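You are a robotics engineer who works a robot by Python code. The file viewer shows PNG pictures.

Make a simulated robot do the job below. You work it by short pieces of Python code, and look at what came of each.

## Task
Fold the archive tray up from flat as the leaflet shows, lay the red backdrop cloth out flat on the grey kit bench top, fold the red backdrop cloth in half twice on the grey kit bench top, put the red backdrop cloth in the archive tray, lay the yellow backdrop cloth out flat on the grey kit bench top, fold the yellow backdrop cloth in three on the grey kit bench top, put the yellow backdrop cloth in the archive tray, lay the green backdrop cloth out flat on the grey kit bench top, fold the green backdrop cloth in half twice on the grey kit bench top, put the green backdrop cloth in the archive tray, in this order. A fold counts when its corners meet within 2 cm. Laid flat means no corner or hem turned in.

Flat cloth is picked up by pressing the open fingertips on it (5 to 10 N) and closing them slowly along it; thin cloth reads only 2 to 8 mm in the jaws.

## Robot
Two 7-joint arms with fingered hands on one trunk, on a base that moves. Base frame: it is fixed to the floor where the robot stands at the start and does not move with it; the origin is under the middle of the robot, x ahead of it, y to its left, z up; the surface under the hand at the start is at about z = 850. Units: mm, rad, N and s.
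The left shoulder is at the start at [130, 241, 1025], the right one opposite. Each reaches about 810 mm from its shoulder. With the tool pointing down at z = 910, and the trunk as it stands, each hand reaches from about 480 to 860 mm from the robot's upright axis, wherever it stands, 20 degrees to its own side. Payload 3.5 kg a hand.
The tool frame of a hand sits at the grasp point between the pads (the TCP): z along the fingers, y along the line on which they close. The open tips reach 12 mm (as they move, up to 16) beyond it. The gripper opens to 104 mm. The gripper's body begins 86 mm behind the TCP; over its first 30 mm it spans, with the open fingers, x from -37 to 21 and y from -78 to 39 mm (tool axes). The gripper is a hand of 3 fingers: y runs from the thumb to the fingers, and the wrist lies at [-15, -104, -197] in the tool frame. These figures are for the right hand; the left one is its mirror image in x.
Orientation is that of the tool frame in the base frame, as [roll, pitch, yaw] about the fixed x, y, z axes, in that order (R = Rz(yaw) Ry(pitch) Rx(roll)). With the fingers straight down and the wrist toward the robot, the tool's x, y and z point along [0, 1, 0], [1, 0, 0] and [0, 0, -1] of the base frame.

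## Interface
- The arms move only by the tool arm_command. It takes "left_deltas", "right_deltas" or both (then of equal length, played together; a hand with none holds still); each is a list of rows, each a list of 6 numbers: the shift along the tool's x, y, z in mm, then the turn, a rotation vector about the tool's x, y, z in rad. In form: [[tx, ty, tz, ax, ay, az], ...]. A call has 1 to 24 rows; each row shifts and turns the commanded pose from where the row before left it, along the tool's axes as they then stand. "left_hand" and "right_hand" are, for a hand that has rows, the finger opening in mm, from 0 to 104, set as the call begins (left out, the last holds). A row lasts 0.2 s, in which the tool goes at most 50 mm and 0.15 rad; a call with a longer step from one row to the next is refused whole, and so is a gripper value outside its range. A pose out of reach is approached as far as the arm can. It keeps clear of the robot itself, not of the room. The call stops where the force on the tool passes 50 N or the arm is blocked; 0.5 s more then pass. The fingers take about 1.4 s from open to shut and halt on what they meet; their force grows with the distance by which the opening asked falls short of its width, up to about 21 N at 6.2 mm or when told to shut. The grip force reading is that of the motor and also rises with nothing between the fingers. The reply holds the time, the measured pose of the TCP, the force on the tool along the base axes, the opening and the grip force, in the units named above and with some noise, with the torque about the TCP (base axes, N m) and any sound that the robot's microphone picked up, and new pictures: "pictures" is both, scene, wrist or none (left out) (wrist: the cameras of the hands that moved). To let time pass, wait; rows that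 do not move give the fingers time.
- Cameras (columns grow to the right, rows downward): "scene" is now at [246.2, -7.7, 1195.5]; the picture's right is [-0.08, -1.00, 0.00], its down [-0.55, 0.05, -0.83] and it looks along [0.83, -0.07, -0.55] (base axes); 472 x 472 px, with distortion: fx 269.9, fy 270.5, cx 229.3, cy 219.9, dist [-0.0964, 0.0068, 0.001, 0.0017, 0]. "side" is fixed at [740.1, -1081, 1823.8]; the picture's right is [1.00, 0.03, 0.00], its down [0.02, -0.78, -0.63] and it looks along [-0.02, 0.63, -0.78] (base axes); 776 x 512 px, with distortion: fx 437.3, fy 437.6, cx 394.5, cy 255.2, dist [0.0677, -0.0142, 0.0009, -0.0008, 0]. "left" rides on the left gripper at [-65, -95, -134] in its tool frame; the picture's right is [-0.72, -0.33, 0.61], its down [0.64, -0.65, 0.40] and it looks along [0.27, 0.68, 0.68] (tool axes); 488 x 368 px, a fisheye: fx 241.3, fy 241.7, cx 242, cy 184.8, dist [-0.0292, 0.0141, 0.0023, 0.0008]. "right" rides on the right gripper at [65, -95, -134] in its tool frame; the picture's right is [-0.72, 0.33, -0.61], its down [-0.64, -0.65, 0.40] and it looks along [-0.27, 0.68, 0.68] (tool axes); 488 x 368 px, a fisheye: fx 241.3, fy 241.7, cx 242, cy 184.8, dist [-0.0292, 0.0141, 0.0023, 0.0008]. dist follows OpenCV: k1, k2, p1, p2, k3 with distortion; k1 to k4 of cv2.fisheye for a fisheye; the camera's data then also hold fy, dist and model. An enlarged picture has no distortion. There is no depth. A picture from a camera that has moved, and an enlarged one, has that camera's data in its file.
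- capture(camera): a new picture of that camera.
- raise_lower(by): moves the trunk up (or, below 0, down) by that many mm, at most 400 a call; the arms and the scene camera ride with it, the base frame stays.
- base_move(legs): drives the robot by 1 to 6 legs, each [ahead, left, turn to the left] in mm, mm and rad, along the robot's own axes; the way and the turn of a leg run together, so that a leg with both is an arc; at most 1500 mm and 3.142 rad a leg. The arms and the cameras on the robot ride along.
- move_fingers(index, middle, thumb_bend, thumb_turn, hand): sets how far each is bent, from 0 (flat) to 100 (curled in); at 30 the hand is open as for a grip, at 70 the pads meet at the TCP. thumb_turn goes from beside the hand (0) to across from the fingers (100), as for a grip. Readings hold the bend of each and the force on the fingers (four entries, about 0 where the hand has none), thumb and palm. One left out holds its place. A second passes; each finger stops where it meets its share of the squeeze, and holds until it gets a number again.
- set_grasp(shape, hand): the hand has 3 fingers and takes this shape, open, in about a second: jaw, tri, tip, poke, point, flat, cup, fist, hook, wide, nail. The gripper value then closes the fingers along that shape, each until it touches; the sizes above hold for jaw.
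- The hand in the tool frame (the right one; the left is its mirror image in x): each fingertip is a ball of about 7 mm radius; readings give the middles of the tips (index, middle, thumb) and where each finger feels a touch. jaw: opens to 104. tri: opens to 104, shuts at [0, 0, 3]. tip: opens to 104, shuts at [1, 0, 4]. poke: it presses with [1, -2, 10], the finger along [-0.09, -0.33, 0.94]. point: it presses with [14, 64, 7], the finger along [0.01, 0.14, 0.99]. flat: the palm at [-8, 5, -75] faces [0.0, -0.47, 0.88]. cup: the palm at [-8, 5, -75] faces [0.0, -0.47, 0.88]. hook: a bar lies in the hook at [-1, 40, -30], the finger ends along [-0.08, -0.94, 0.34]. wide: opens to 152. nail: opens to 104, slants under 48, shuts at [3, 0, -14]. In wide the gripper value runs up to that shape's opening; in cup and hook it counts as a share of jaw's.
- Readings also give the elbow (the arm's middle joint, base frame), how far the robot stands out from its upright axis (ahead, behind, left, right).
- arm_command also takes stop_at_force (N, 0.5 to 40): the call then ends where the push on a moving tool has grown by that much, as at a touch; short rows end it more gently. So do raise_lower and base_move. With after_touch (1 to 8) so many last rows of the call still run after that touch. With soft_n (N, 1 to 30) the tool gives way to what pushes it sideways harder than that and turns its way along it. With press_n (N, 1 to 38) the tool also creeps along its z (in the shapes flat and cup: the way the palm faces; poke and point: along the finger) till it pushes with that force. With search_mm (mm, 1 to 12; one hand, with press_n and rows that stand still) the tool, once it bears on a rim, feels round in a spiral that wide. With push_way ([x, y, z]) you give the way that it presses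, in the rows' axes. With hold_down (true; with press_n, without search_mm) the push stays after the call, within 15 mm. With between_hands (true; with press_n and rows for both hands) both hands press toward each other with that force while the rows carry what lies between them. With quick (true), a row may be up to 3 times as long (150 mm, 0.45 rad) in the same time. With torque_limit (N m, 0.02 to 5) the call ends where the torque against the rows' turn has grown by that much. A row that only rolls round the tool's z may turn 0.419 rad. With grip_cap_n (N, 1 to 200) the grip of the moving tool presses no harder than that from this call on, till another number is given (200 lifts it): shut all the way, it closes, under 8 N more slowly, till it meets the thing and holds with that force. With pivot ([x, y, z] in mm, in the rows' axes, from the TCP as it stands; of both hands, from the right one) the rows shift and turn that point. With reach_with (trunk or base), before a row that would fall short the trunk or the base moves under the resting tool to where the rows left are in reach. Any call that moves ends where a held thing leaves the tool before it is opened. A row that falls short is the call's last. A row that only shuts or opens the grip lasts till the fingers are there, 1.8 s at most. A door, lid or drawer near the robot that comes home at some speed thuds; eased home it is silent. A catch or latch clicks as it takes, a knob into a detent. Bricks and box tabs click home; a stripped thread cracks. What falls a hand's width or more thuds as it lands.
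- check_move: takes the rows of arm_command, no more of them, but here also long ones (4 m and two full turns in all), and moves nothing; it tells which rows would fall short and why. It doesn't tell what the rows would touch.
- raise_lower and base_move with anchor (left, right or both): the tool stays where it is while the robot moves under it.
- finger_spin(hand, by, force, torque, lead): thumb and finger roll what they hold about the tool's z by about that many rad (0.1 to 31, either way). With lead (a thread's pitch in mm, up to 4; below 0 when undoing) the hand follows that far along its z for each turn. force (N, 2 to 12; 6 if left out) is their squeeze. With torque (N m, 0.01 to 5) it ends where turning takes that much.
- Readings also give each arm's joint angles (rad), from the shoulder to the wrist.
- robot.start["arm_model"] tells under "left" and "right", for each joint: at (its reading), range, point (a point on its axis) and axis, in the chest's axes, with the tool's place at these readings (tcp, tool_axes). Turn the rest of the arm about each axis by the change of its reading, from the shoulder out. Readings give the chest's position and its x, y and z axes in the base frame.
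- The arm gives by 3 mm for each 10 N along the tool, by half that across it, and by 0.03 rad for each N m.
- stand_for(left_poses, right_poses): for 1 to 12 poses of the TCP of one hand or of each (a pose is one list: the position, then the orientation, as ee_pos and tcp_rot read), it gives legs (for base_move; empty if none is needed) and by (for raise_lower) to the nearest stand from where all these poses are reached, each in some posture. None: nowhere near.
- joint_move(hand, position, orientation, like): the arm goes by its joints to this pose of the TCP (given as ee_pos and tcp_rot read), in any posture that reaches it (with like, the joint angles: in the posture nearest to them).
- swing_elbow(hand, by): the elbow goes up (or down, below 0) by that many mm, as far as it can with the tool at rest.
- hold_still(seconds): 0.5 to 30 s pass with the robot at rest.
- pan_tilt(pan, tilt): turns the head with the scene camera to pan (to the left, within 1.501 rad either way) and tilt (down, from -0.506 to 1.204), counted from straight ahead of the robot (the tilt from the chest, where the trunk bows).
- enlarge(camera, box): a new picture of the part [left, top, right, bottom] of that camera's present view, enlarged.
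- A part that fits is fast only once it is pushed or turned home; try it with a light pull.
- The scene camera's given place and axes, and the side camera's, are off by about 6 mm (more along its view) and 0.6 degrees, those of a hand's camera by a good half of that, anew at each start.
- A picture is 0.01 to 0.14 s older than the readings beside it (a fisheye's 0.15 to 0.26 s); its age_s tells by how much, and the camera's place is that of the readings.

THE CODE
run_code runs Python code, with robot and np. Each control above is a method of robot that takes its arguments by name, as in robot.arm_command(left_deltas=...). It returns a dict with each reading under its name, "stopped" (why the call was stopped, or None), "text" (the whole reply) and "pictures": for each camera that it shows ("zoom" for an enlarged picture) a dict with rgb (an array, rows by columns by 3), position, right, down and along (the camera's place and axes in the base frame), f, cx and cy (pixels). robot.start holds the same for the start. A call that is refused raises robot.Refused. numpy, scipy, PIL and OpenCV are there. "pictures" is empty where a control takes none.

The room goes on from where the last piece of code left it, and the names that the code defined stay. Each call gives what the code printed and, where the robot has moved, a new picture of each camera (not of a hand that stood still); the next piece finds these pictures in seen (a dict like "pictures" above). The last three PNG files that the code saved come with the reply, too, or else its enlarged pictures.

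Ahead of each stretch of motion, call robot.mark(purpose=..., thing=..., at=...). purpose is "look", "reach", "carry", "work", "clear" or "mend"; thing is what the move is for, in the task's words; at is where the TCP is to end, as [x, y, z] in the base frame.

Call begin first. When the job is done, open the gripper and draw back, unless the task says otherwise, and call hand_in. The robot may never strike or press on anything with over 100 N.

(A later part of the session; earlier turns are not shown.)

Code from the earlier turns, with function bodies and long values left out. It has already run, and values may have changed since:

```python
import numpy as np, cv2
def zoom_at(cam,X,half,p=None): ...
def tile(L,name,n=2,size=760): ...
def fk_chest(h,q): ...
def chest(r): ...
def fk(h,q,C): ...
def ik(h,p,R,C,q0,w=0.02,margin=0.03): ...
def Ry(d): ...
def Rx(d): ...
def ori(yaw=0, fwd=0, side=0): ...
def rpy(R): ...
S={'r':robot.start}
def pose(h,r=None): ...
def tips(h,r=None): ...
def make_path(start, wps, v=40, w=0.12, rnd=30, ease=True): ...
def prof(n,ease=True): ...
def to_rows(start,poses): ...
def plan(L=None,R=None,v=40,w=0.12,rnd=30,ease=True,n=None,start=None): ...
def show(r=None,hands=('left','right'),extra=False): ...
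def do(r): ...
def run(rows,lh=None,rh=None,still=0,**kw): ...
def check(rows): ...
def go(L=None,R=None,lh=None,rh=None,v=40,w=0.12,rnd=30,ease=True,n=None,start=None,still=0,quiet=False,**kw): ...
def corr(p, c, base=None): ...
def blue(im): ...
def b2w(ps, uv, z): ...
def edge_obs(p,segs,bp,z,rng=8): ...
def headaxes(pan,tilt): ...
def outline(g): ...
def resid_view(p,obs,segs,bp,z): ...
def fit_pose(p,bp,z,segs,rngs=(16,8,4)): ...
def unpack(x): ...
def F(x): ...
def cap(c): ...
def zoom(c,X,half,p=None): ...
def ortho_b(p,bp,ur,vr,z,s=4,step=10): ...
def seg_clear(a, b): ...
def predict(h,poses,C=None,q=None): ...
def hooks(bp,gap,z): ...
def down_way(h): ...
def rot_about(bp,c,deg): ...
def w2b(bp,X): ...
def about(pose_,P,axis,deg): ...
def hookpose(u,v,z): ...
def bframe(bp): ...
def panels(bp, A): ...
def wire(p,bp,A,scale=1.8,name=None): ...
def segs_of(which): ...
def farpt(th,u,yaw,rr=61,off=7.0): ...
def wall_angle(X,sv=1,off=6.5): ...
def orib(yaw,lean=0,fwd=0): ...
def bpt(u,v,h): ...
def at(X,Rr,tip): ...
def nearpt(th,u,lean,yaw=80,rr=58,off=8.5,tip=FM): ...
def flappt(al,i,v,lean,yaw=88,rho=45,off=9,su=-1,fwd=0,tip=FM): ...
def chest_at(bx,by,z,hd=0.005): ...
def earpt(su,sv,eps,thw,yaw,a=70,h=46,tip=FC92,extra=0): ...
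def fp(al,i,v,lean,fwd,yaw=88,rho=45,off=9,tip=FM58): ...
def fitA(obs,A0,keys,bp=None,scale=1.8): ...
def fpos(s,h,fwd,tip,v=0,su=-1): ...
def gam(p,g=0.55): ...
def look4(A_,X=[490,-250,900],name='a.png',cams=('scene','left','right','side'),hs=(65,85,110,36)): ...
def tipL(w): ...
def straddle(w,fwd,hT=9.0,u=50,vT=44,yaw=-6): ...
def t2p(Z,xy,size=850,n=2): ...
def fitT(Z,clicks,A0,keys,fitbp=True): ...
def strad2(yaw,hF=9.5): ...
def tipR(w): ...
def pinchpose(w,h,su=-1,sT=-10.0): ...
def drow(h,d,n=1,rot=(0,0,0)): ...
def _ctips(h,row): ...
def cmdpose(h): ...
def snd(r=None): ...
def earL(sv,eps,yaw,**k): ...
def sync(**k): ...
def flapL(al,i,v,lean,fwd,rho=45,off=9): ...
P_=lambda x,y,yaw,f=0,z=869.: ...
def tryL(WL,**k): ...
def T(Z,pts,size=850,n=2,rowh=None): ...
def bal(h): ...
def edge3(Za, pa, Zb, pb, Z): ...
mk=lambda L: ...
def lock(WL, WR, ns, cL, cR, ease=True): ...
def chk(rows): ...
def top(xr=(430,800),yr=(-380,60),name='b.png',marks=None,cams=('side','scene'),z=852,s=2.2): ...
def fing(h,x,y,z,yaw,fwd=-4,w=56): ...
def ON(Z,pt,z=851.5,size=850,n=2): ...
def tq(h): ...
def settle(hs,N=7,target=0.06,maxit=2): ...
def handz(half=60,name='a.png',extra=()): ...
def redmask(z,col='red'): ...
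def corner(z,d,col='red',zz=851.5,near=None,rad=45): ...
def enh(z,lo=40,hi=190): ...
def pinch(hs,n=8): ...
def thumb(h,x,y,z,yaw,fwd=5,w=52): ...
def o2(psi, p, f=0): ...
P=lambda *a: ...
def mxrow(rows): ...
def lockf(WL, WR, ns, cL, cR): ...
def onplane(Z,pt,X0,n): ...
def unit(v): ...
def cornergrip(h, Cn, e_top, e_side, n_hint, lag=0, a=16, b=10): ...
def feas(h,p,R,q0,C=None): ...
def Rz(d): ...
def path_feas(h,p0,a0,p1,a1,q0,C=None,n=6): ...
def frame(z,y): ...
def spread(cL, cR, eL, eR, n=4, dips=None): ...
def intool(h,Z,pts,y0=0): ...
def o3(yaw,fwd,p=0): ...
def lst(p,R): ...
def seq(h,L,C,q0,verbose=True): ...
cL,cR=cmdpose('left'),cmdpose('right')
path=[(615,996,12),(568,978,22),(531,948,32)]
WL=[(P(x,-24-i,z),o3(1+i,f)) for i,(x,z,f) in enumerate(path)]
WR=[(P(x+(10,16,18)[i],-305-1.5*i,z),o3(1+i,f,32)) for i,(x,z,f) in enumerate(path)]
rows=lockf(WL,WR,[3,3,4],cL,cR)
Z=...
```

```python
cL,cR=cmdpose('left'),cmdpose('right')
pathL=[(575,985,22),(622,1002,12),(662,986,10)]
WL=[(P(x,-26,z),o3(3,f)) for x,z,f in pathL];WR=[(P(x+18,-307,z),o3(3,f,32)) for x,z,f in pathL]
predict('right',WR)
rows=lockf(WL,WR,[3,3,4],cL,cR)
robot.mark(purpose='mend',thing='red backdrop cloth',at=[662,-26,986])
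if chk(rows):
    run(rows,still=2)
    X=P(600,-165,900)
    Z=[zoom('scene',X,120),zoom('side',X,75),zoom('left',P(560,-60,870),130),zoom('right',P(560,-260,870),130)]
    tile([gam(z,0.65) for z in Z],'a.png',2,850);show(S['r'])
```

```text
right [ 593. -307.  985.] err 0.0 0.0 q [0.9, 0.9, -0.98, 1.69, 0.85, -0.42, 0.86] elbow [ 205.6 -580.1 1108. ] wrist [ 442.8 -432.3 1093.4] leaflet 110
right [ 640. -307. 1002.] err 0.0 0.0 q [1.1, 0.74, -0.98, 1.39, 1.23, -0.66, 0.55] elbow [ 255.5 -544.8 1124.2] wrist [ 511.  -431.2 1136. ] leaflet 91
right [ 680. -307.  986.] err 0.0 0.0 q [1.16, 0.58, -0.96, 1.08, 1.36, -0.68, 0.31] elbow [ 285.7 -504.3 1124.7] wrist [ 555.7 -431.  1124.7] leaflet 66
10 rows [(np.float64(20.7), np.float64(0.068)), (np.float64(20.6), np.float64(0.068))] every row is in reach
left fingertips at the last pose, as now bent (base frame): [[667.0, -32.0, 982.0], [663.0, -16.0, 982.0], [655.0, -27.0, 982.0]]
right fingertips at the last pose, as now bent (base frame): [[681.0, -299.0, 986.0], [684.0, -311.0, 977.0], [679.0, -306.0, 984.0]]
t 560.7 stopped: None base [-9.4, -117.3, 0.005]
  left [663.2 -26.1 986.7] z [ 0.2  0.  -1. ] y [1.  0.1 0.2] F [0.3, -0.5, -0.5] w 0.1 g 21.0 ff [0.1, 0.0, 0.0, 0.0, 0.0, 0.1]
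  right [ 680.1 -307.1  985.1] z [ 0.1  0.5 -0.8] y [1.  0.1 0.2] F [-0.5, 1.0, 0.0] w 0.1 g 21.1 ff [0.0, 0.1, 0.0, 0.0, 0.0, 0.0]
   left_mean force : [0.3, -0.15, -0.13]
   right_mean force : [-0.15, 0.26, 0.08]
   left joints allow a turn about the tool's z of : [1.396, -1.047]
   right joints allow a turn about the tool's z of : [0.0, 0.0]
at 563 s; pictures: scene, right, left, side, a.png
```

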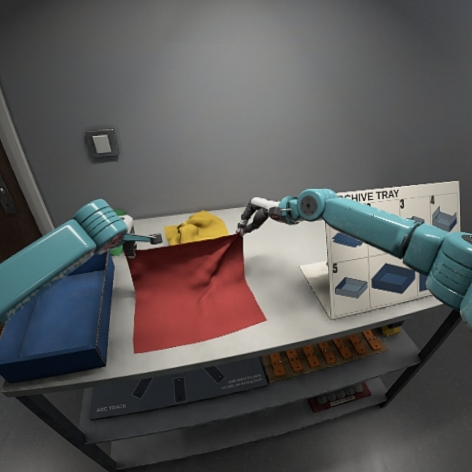

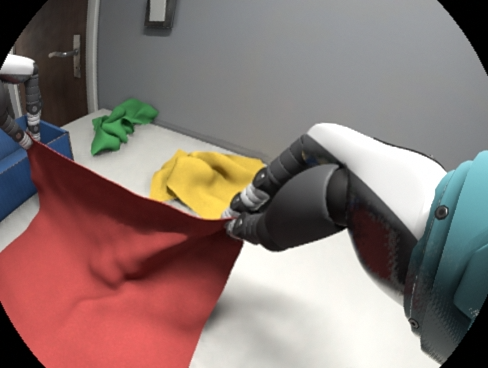

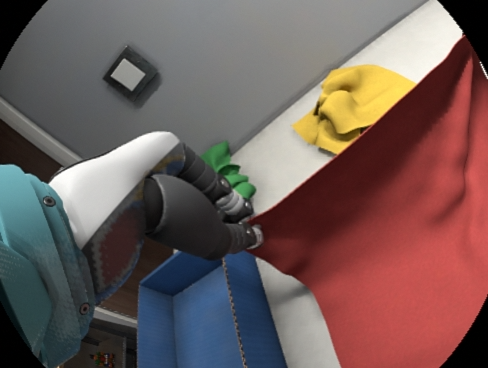

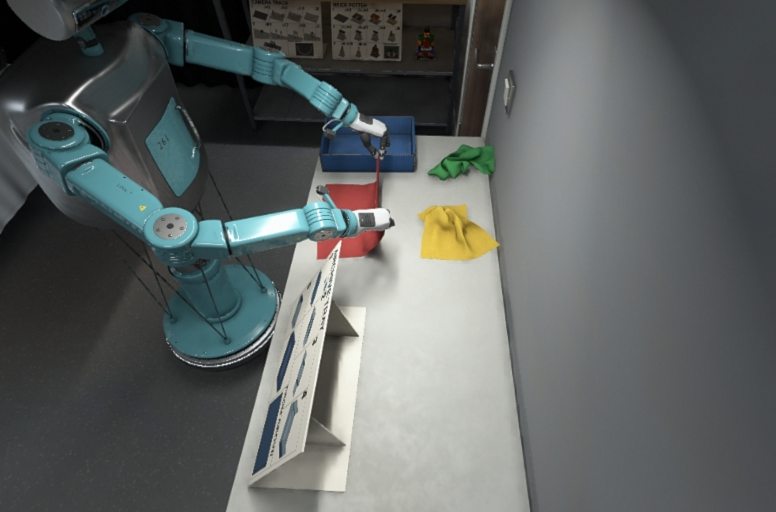

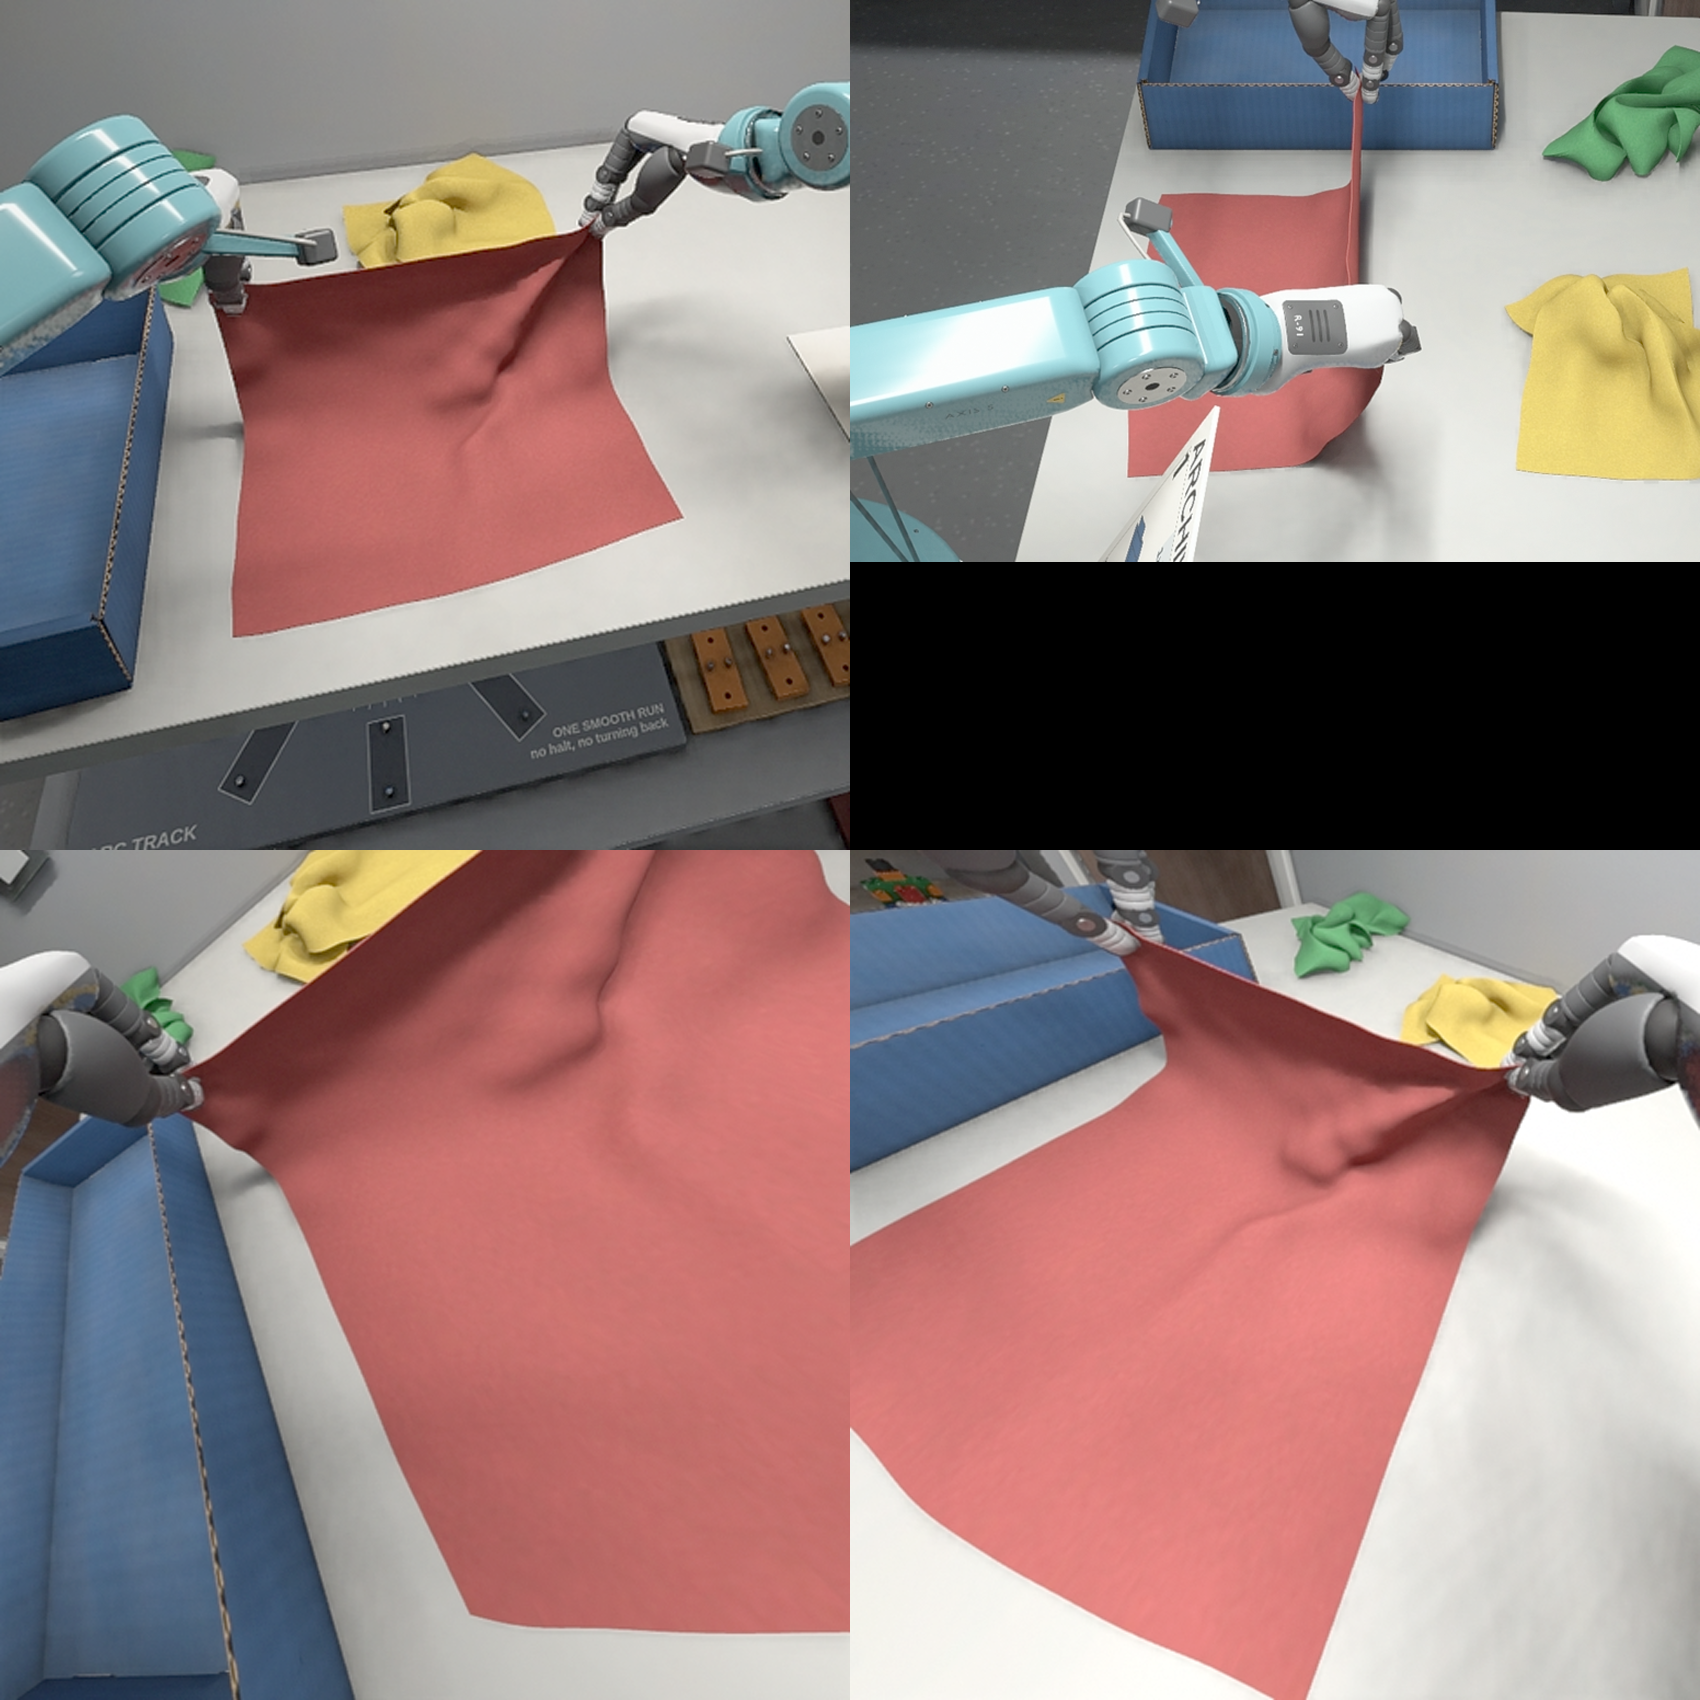

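```python
CL=T(Z,[(233,637),(1161,194),(470,1614)])
CR=T(Z,[(683,517),(1128,477)])
cL,cR=cmdpose('left'),cmdpose('right')
sL,sR=CL[0]+147,CR[0]+147
path=[(0,131,14),(40,107,24),(72,77,34)]
WL=[(P(sL-dx,-26.5,851+dz),o3(2.5,f)) for dx,dz,f in path];WR=[(P(sR-dx,-308,851+dz),o3(2.5,f,32)) for dx,dz,f in path]
rows=lockf(WL,WR,[3,3,4],cL,cR)
robot.mark(purpose='work',thing='red backdrop cloth',at=[495,-27,868])
if chk(rows):
    run(rows,still=2);show(S['r'])
    X=P(570,-165,880)
    Z=[zoom('scene',X,100),zoom('side',X,70),zoom('left',P(540,-40,860),130),zoom('right',P(560,-290,860),130)]
    tile([gam(z,0.65) for z in Z],'a.png',2,850)
```

```text
[484.2  -8.9 849.5] [0.5 0.6 0.9] [[483.5, -9.7], [484.1, -10.8], [485.0, -8.5]]
[ 498.3 -321.7  849.6] [0. 0.] [[497.4, -321.2], [498.6, -322.8]]
10 rows [(np.float64(17.1), np.float64(0.066)), (np.float64(17.1), np.float64(0.066))] every row is in reach
left fingertips at the last pose, as now bent (base frame): [[565.0, -33.0, 927.0], [561.0, -16.0, 924.0], [555.0, -27.0, 921.0]]
right fingertips at the last pose, as now bent (base frame): [[575.0, -300.0, 930.0], [582.0, -311.0, 922.0], [574.0, -307.0, 926.0]]
t 565.1 stopped: None base [-9.4, -117.3, 0.005]
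  left [558.2 -25.7 927.6] z [ 0.6  0.  -0.8] y [0.8 0.  0.6] F [-0.5, -0.6, 1.1] w 0.1 g 21.3 ff [0.1, 0.1, 0.0, 0.0, 0.0, 0.0]
  right [ 572.7 -308.   927.9] z [ 0.5  0.6 -0.7] y [0.8 0.  0.6] F [0.4, -0.1, 0.5] w 0.1 g 20.8 ff [0.0, 0.0, 0.0, 0.0, 0.1, 0.0]
   left_mean force : [0.45, -0.25, -0.5]
   right_mean force : [-0.48, 0.73, -0.29]
   left joints allow a turn about the tool's z of : [1.745, -2.618]
   right joints allow a turn about the tool's z of : [3.142, -5.061]
at 567 s; pictures: scene, right, left, side, a.png
```

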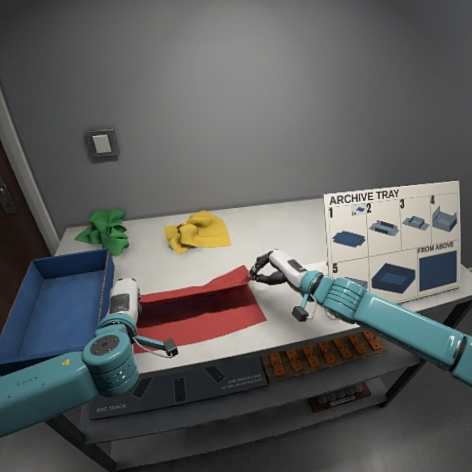

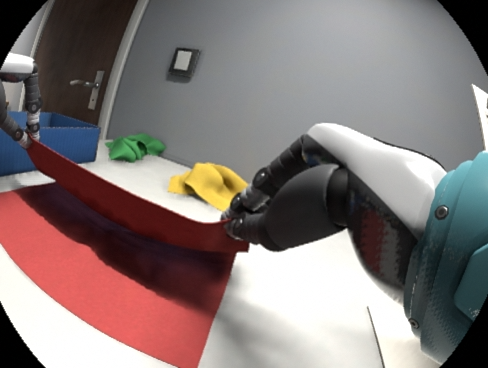

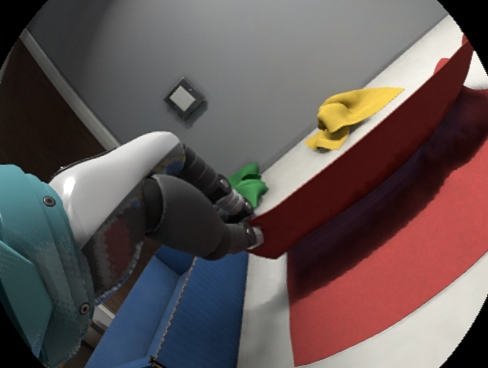

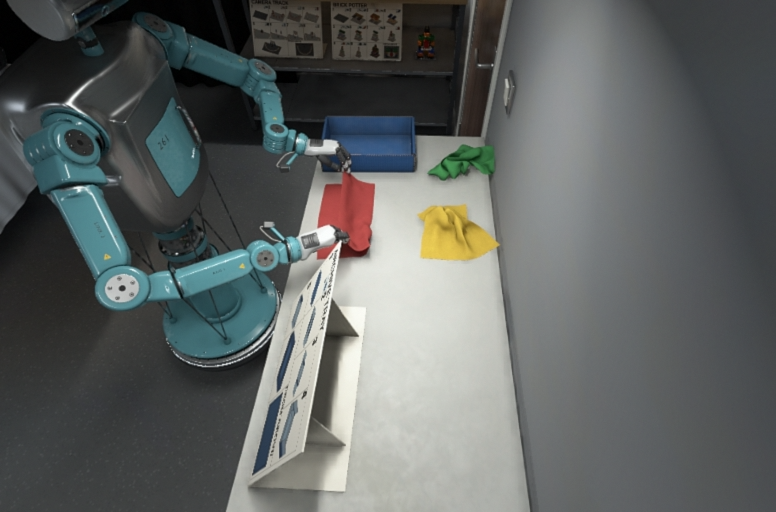

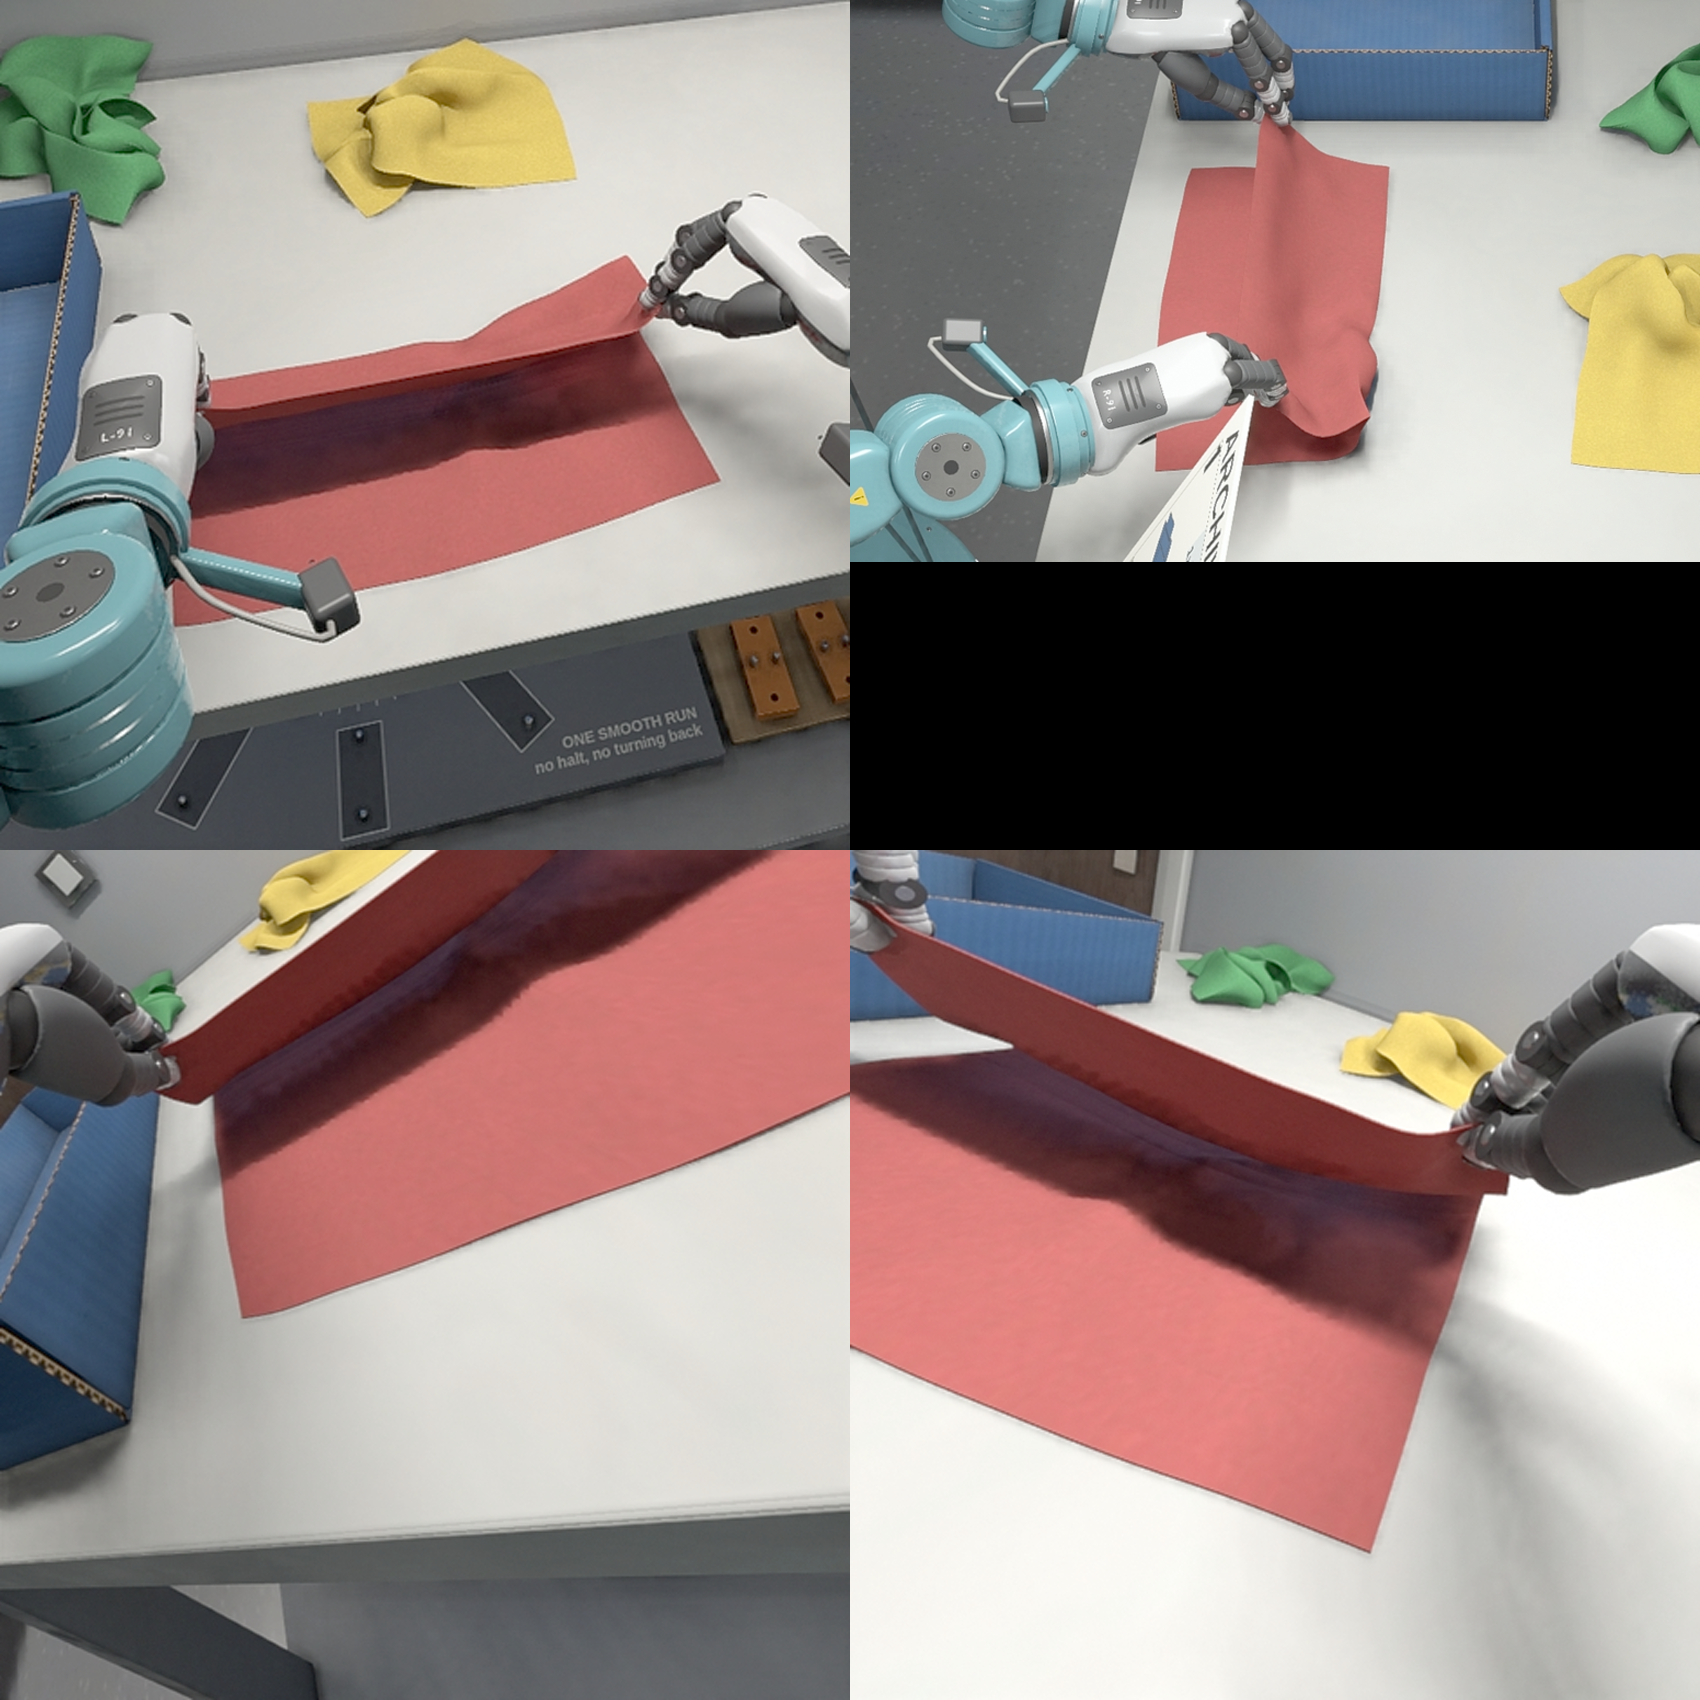

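```python
CL=T(Z,[(1192,169),(244,1317)])
CR=T(Z,[(720,481),(1156,471),(1371,1552)])
ON(Z,(1389,167),854)
cL,cR=cmdpose('left'),cmdpose('right')
sL,sR=CL[0]+147,CR[0]+147
def arcp(r,a): return r*np.cos(np.radians(a)),r*np.sin(np.radians(a))
path=[arcp(130,62)+(26,),arcp(142,70)+(20,),arcp(141,58)+(28,),arcp(139,46)+(36,)]
WL=[(P(sL-dx,-26.5,851+dz),o3(2.5,f)) for dx,dz,f in path];WR=[(P(sR-dx,-308,851+dz),o3(2.5,f,32)) for dx,dz,f in path]
predict('right',WR)
rows=lockf(WL,WR,[3,3,3,3],cL,cR)
robot.mark(purpose='mend',thing='red backdrop cloth',at=[float(v) for v in WL[-1][0]])
if chk(rows):
    run(rows,still=2);show(S['r'])
    X=P(570,-165,880)
    Z=[zoom('scene',X,100),zoom('side',X,70),zoom('left',P(540,-40,860),130),zoom('right',P(560,-290,860),130)]
    tile([gam(z,0.65) for z in Z],'a.png',2,850)
```

```text
[484.8  -8.9 849.3] [0.9 0.9] [[485.1, -12.0], [484.4, -9.1]]
[ 498.9 -321.8  849.9] [1.1 0.3 1.3] [[497.0, -321.0], [498.9, -322.8], [499.8, -321.9]]
[645.1  -8.8 854. ]
right [ 584.9 -308.   965.8] err 0.0 0.0 q [0.81, 0.91, -0.97, 1.7, 0.62, -0.32, 1.01] elbow [ 191.9 -581.5 1095.4] wrist [ 426.4 -432.4 1063. ] leaflet 109
right [ 597.4 -308.   984.4] err 0.0 0.0 q [0.98, 0.91, -1.07, 1.66, 0.89, -0.43, 0.89] elbow [ 213.9 -580.6 1119.7] wrist [ 449.9 -431.9 1098.3] leaflet 108
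right [ 571.2 -308.   970.6] err 0.0 0.0 q [0.68, 0.91, -0.83, 1.77, 0.58, -0.34, 0.97] elbow [ 174.  -582.5 1080.7] wrist [ 409.5 -432.6 1062.1] leaflet 116
right [ 549.4 -308.   951. ] err 0.0 0.0 q [0.4, 0.82, -0.61, 1.81, 0.37, -0.21, 0.92] elbow [ 132.9 -568.9 1039.8] wrist [ 376.6 -433.1 1018.4] leaflet 120
12 rows [(np.float64(15.6), np.float64(0.057)), (np.float64(15.7), np.float64(0.057))] every row is in reach
left fingertips at the last pose, as now bent (base frame): [[541.0, -33.0, 950.0], [537.0, -16.0, 948.0], [531.0, -27.0, 944.0]]
right fingertips at the last pose, as now bent (base frame): [[551.0, -300.0, 952.0], [558.0, -311.0, 945.0], [550.0, -308.0, 949.0]]
t 569.9 stopped: None base [-9.4, -117.3, 0.005]
  left [535.5 -25.4 951.7] z [ 0.6  0.  -0.8] y [0.8 0.  0.6] F [-0.7, -1.0, 0.2] w 0.1 g 20.9 ff [0.0, 0.1, 0.0, 0.1, 0.0, 0.1]
  right [ 549.7 -308.4  951.2] z [ 0.5  0.6 -0.7] y [0.8 0.  0.6] F [0.0, 1.1, -0.1] w 0.1 g 21.3 ff [0.0, 0.0, 0.0, 0.0, 0.0, 0.0]
   left_mean force : [0.12, -0.92, 0.26]
   right_mean force : [-0.24, 0.64, 0.26]
   left joints allow a turn about the tool's z of : [1.745, -1.745]
   right joints allow a turn about the tool's z of : [2.793, -5.061]
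at 575 s; pictures: scene, right, left, side, a.png
```

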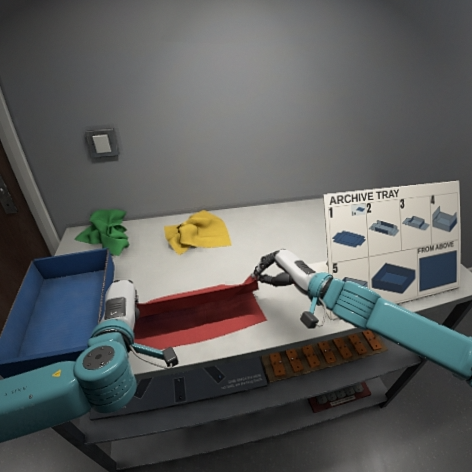

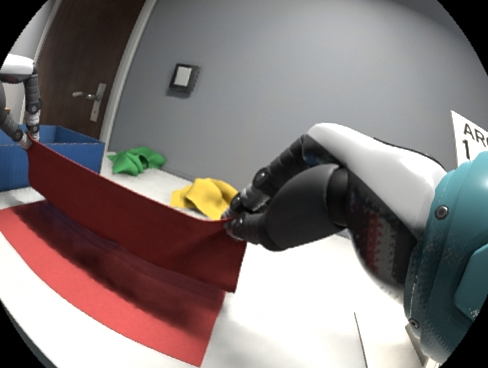

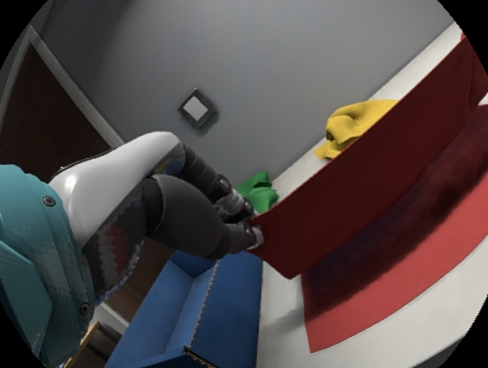

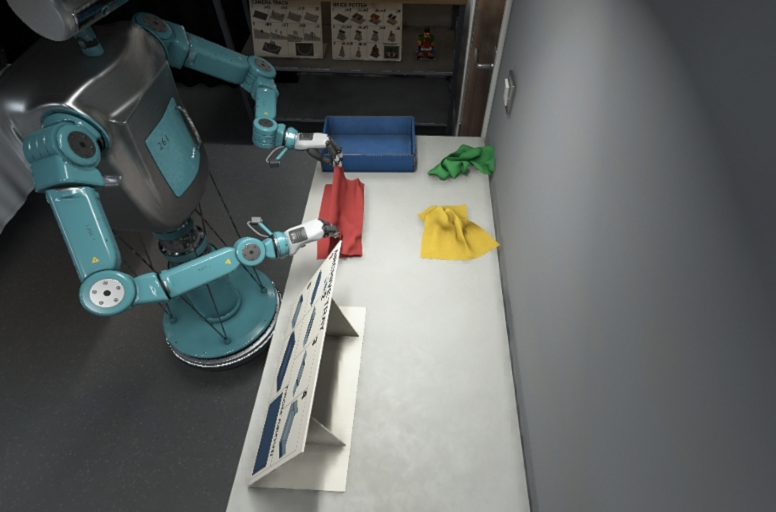

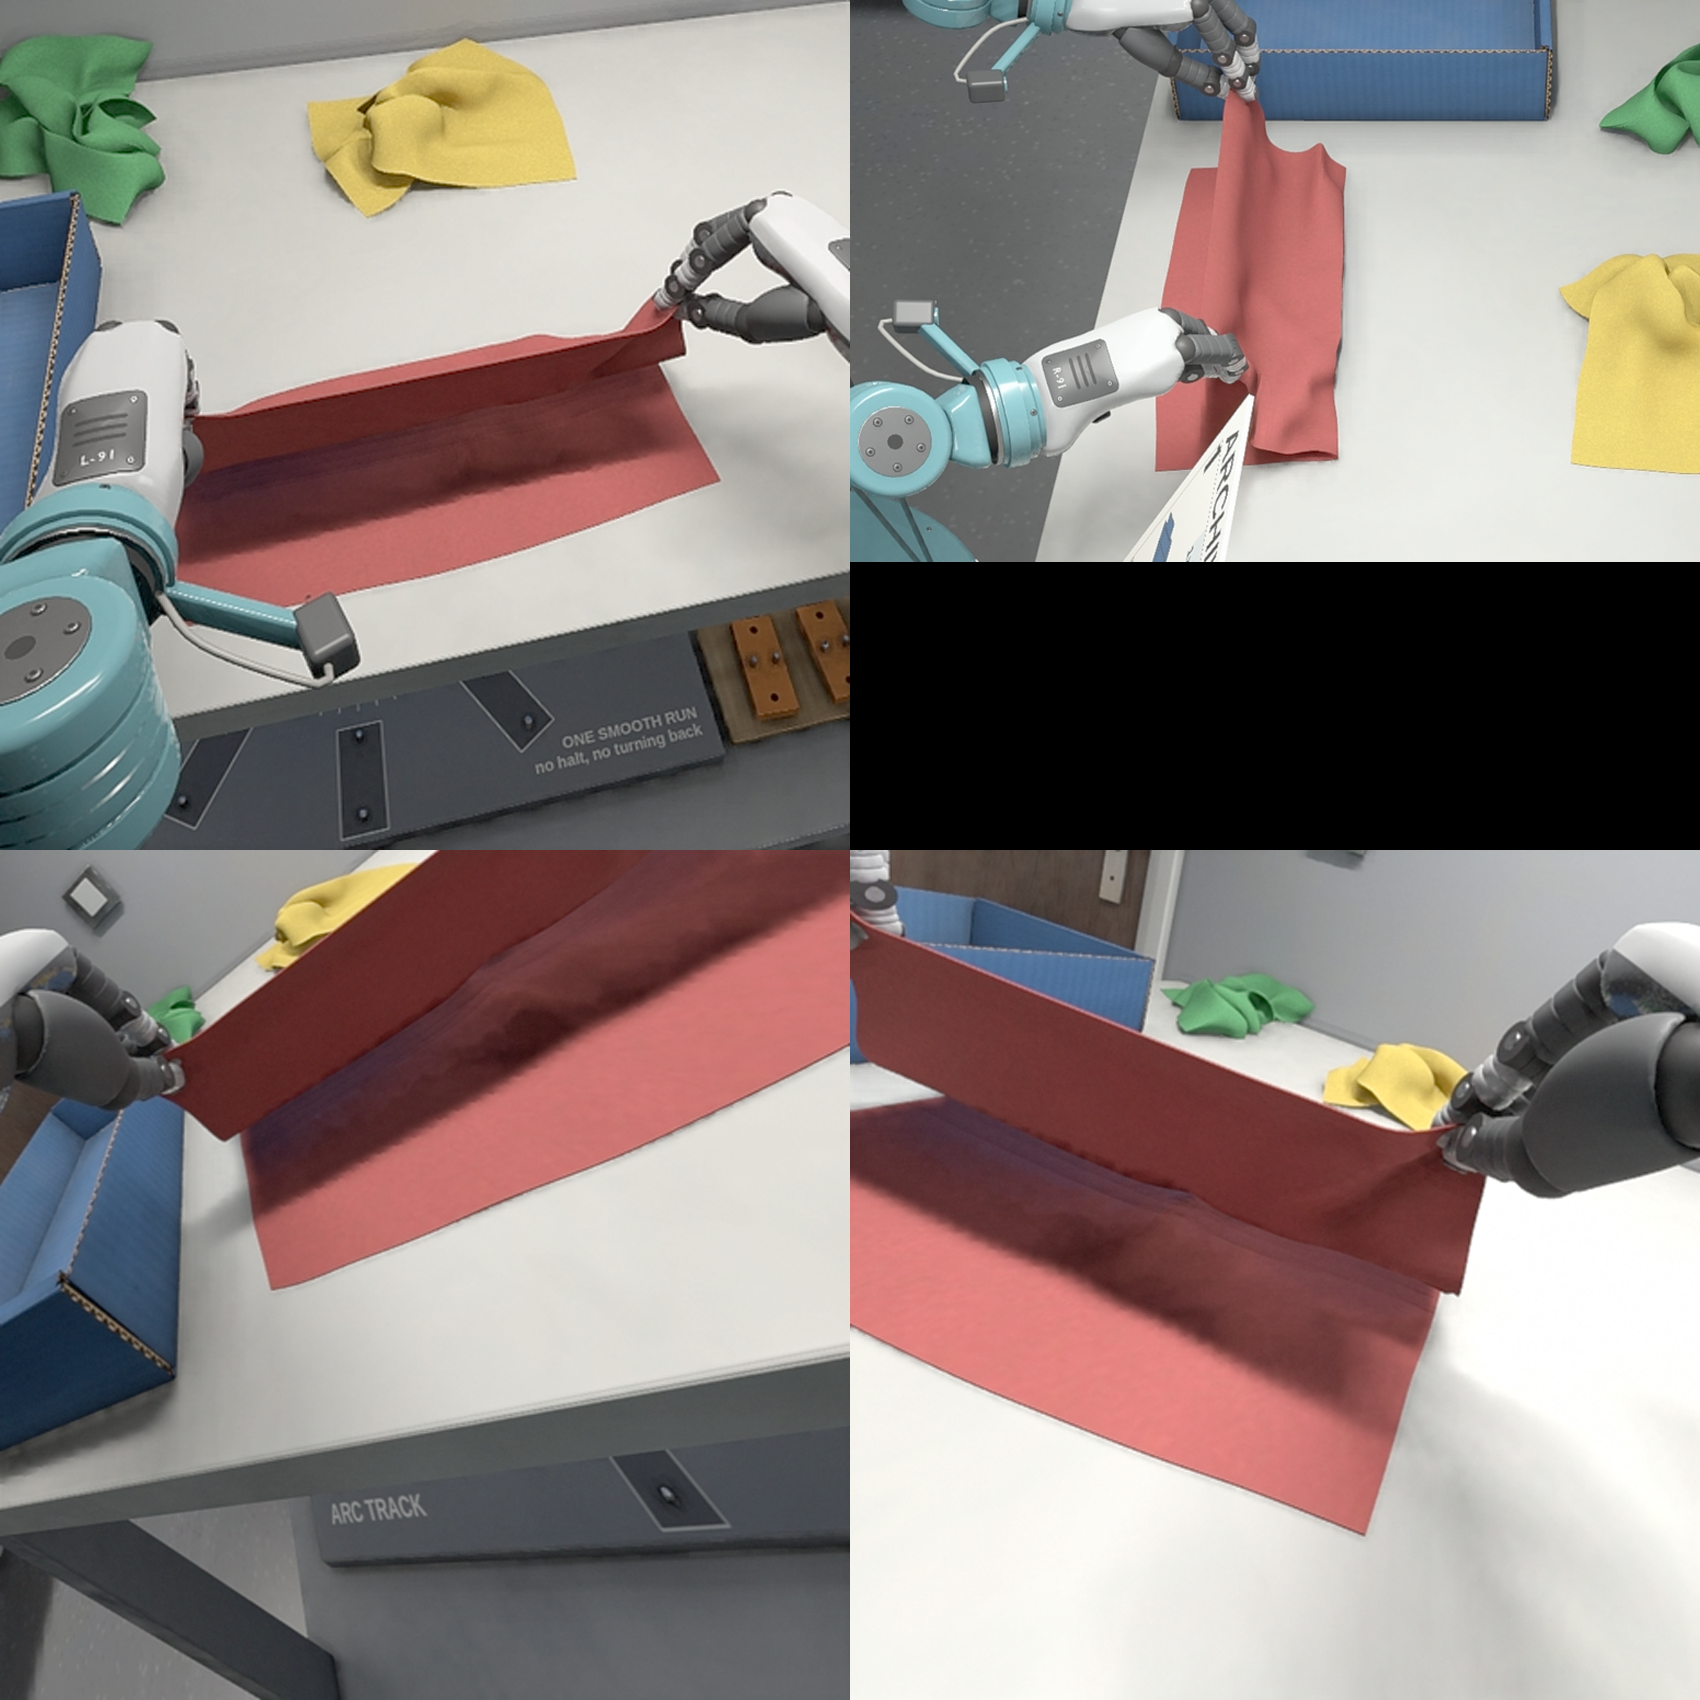

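```python
cL,cR=cmdpose('left'),cmdpose('right')
path=[(55,137,24),(10,152,14),(-24,141,12),(4,140,16),(42,117,26),(74,88,35)]
WL=[(P(sL-dx,-26.5,851+dz),o3(1,f)) for dx,dz,f in path];WR=[(P(sR-dx,-307.5,851+dz),o3(0,f,24)) for dx,dz,f in path]
predict('right',WR)
rows=lockf(WL,WR,[3,3,3,3,3,4],cL,cR)
robot.mark(purpose='mend',thing='red backdrop cloth',at=[float(v) for v in WL[-1][0]])
if chk(rows):
    run(rows,still=2);show(S['r'])
    X=P(570,-165,880)
    Z=[zoom('scene',X,100),zoom('side',X,70),zoom('left',P(540,-40,860),130),zoom('right',P(560,-290,860),130)]
    tile([gam(z,0.65) for z in Z],'a.png',2,850)
```

```text
right [ 590.9 -307.5  988. ] err 0.0 0.0 q [0.79, 0.84, -0.84, 1.81, 0.49, -0.66, 1.03] elbow [ 200.8 -568.2 1084.7] wrist [ 424.7 -401.6 1104.4] leaflet 132
right [ 635.9 -307.5 1003. ] err 0.0 0.0 q [1.02, 0.71, -0.88, 1.53, 0.84, -0.81, 0.78] elbow [ 251.6 -538.9 1108.6] wrist [ 492.4 -401.5 1146.5] leaflet 117
right [ 669.9 -307.5  992. ] err 0.0 0.0 q [1.1, 0.61, -0.9, 1.3, 0.94, -0.78, 0.63] elbow [ 275.6 -511.6 1114. ] wrist [ 531.5 -401.5 1140.5] leaflet 101
right [ 641.9 -307.5  991. ] err 0.0 0.0 q [0.98, 0.69, -0.86, 1.51, 0.8, -0.75, 0.76] elbow [ 249.1 -534.1 1098.6] wrist [ 493.5 -401.6 1129.5] leaflet 112
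right [ 603.9 -307.5  968. ] err 0.0 0.0 q [0.69, 0.74, -0.71, 1.72, 0.47, -0.61, 0.89] elbow [ 195.9 -547.2 1055.7] wrist [ 433.8 -401.6 1078.6] leaflet 123
right [ 571.9 -307.5  939. ] err 0.0 0.0 q [0.39, 0.67, -0.53, 1.8, 0.19, -0.43, 0.9] elbow [ 140.3 -534.  1011.4] wrist [ 386.6 -401.6 1021.6] leaflet 128
19 rows [(np.float64(20.1), np.float64(0.075)), (np.float64(20.4), np.float64(0.109))] every row is in reach
left fingertips at the last pose, as now bent (base frame): [[563.0, -33.0, 937.0], [560.0, -16.0, 935.0], [553.0, -27.0, 931.0]]
right fingertips at the last pose, as now bent (base frame): [[575.0, -299.0, 940.0], [580.0, -312.0, 934.0], [573.0, -308.0, 937.0]]
t 580.6 stopped: None base [-9.4, -117.3, 0.005]
  left [557.1 -26.  938.7] z [ 0.6  0.  -0.8] y [0.8 0.  0.6] F [0.1, -1.1, 0.9] w 0.1 g 21.1 ff [0.0, 0.0, 0.0, 0.0, 0.0, 0.1]
  right [ 572.  -307.6  940.7] z [ 0.5  0.4 -0.8] y [0.8 0.  0.6] F [0.5, 1.7, -0.4] w 0.1 g 21.2 ff [0.0, 0.0, 0.0, 0.0, 0.0, 0.1]
   left_mean force : [0.08, -0.6, -0.07]
   right_mean force : [-0.38, 0.67, 0.33]
   left joints allow a turn about the tool's z of : [1.745, -2.618]
   right joints allow a turn about the tool's z of : [4.363, -5.236]
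at 582 s; pictures: scene, right, left, side, a.png
```

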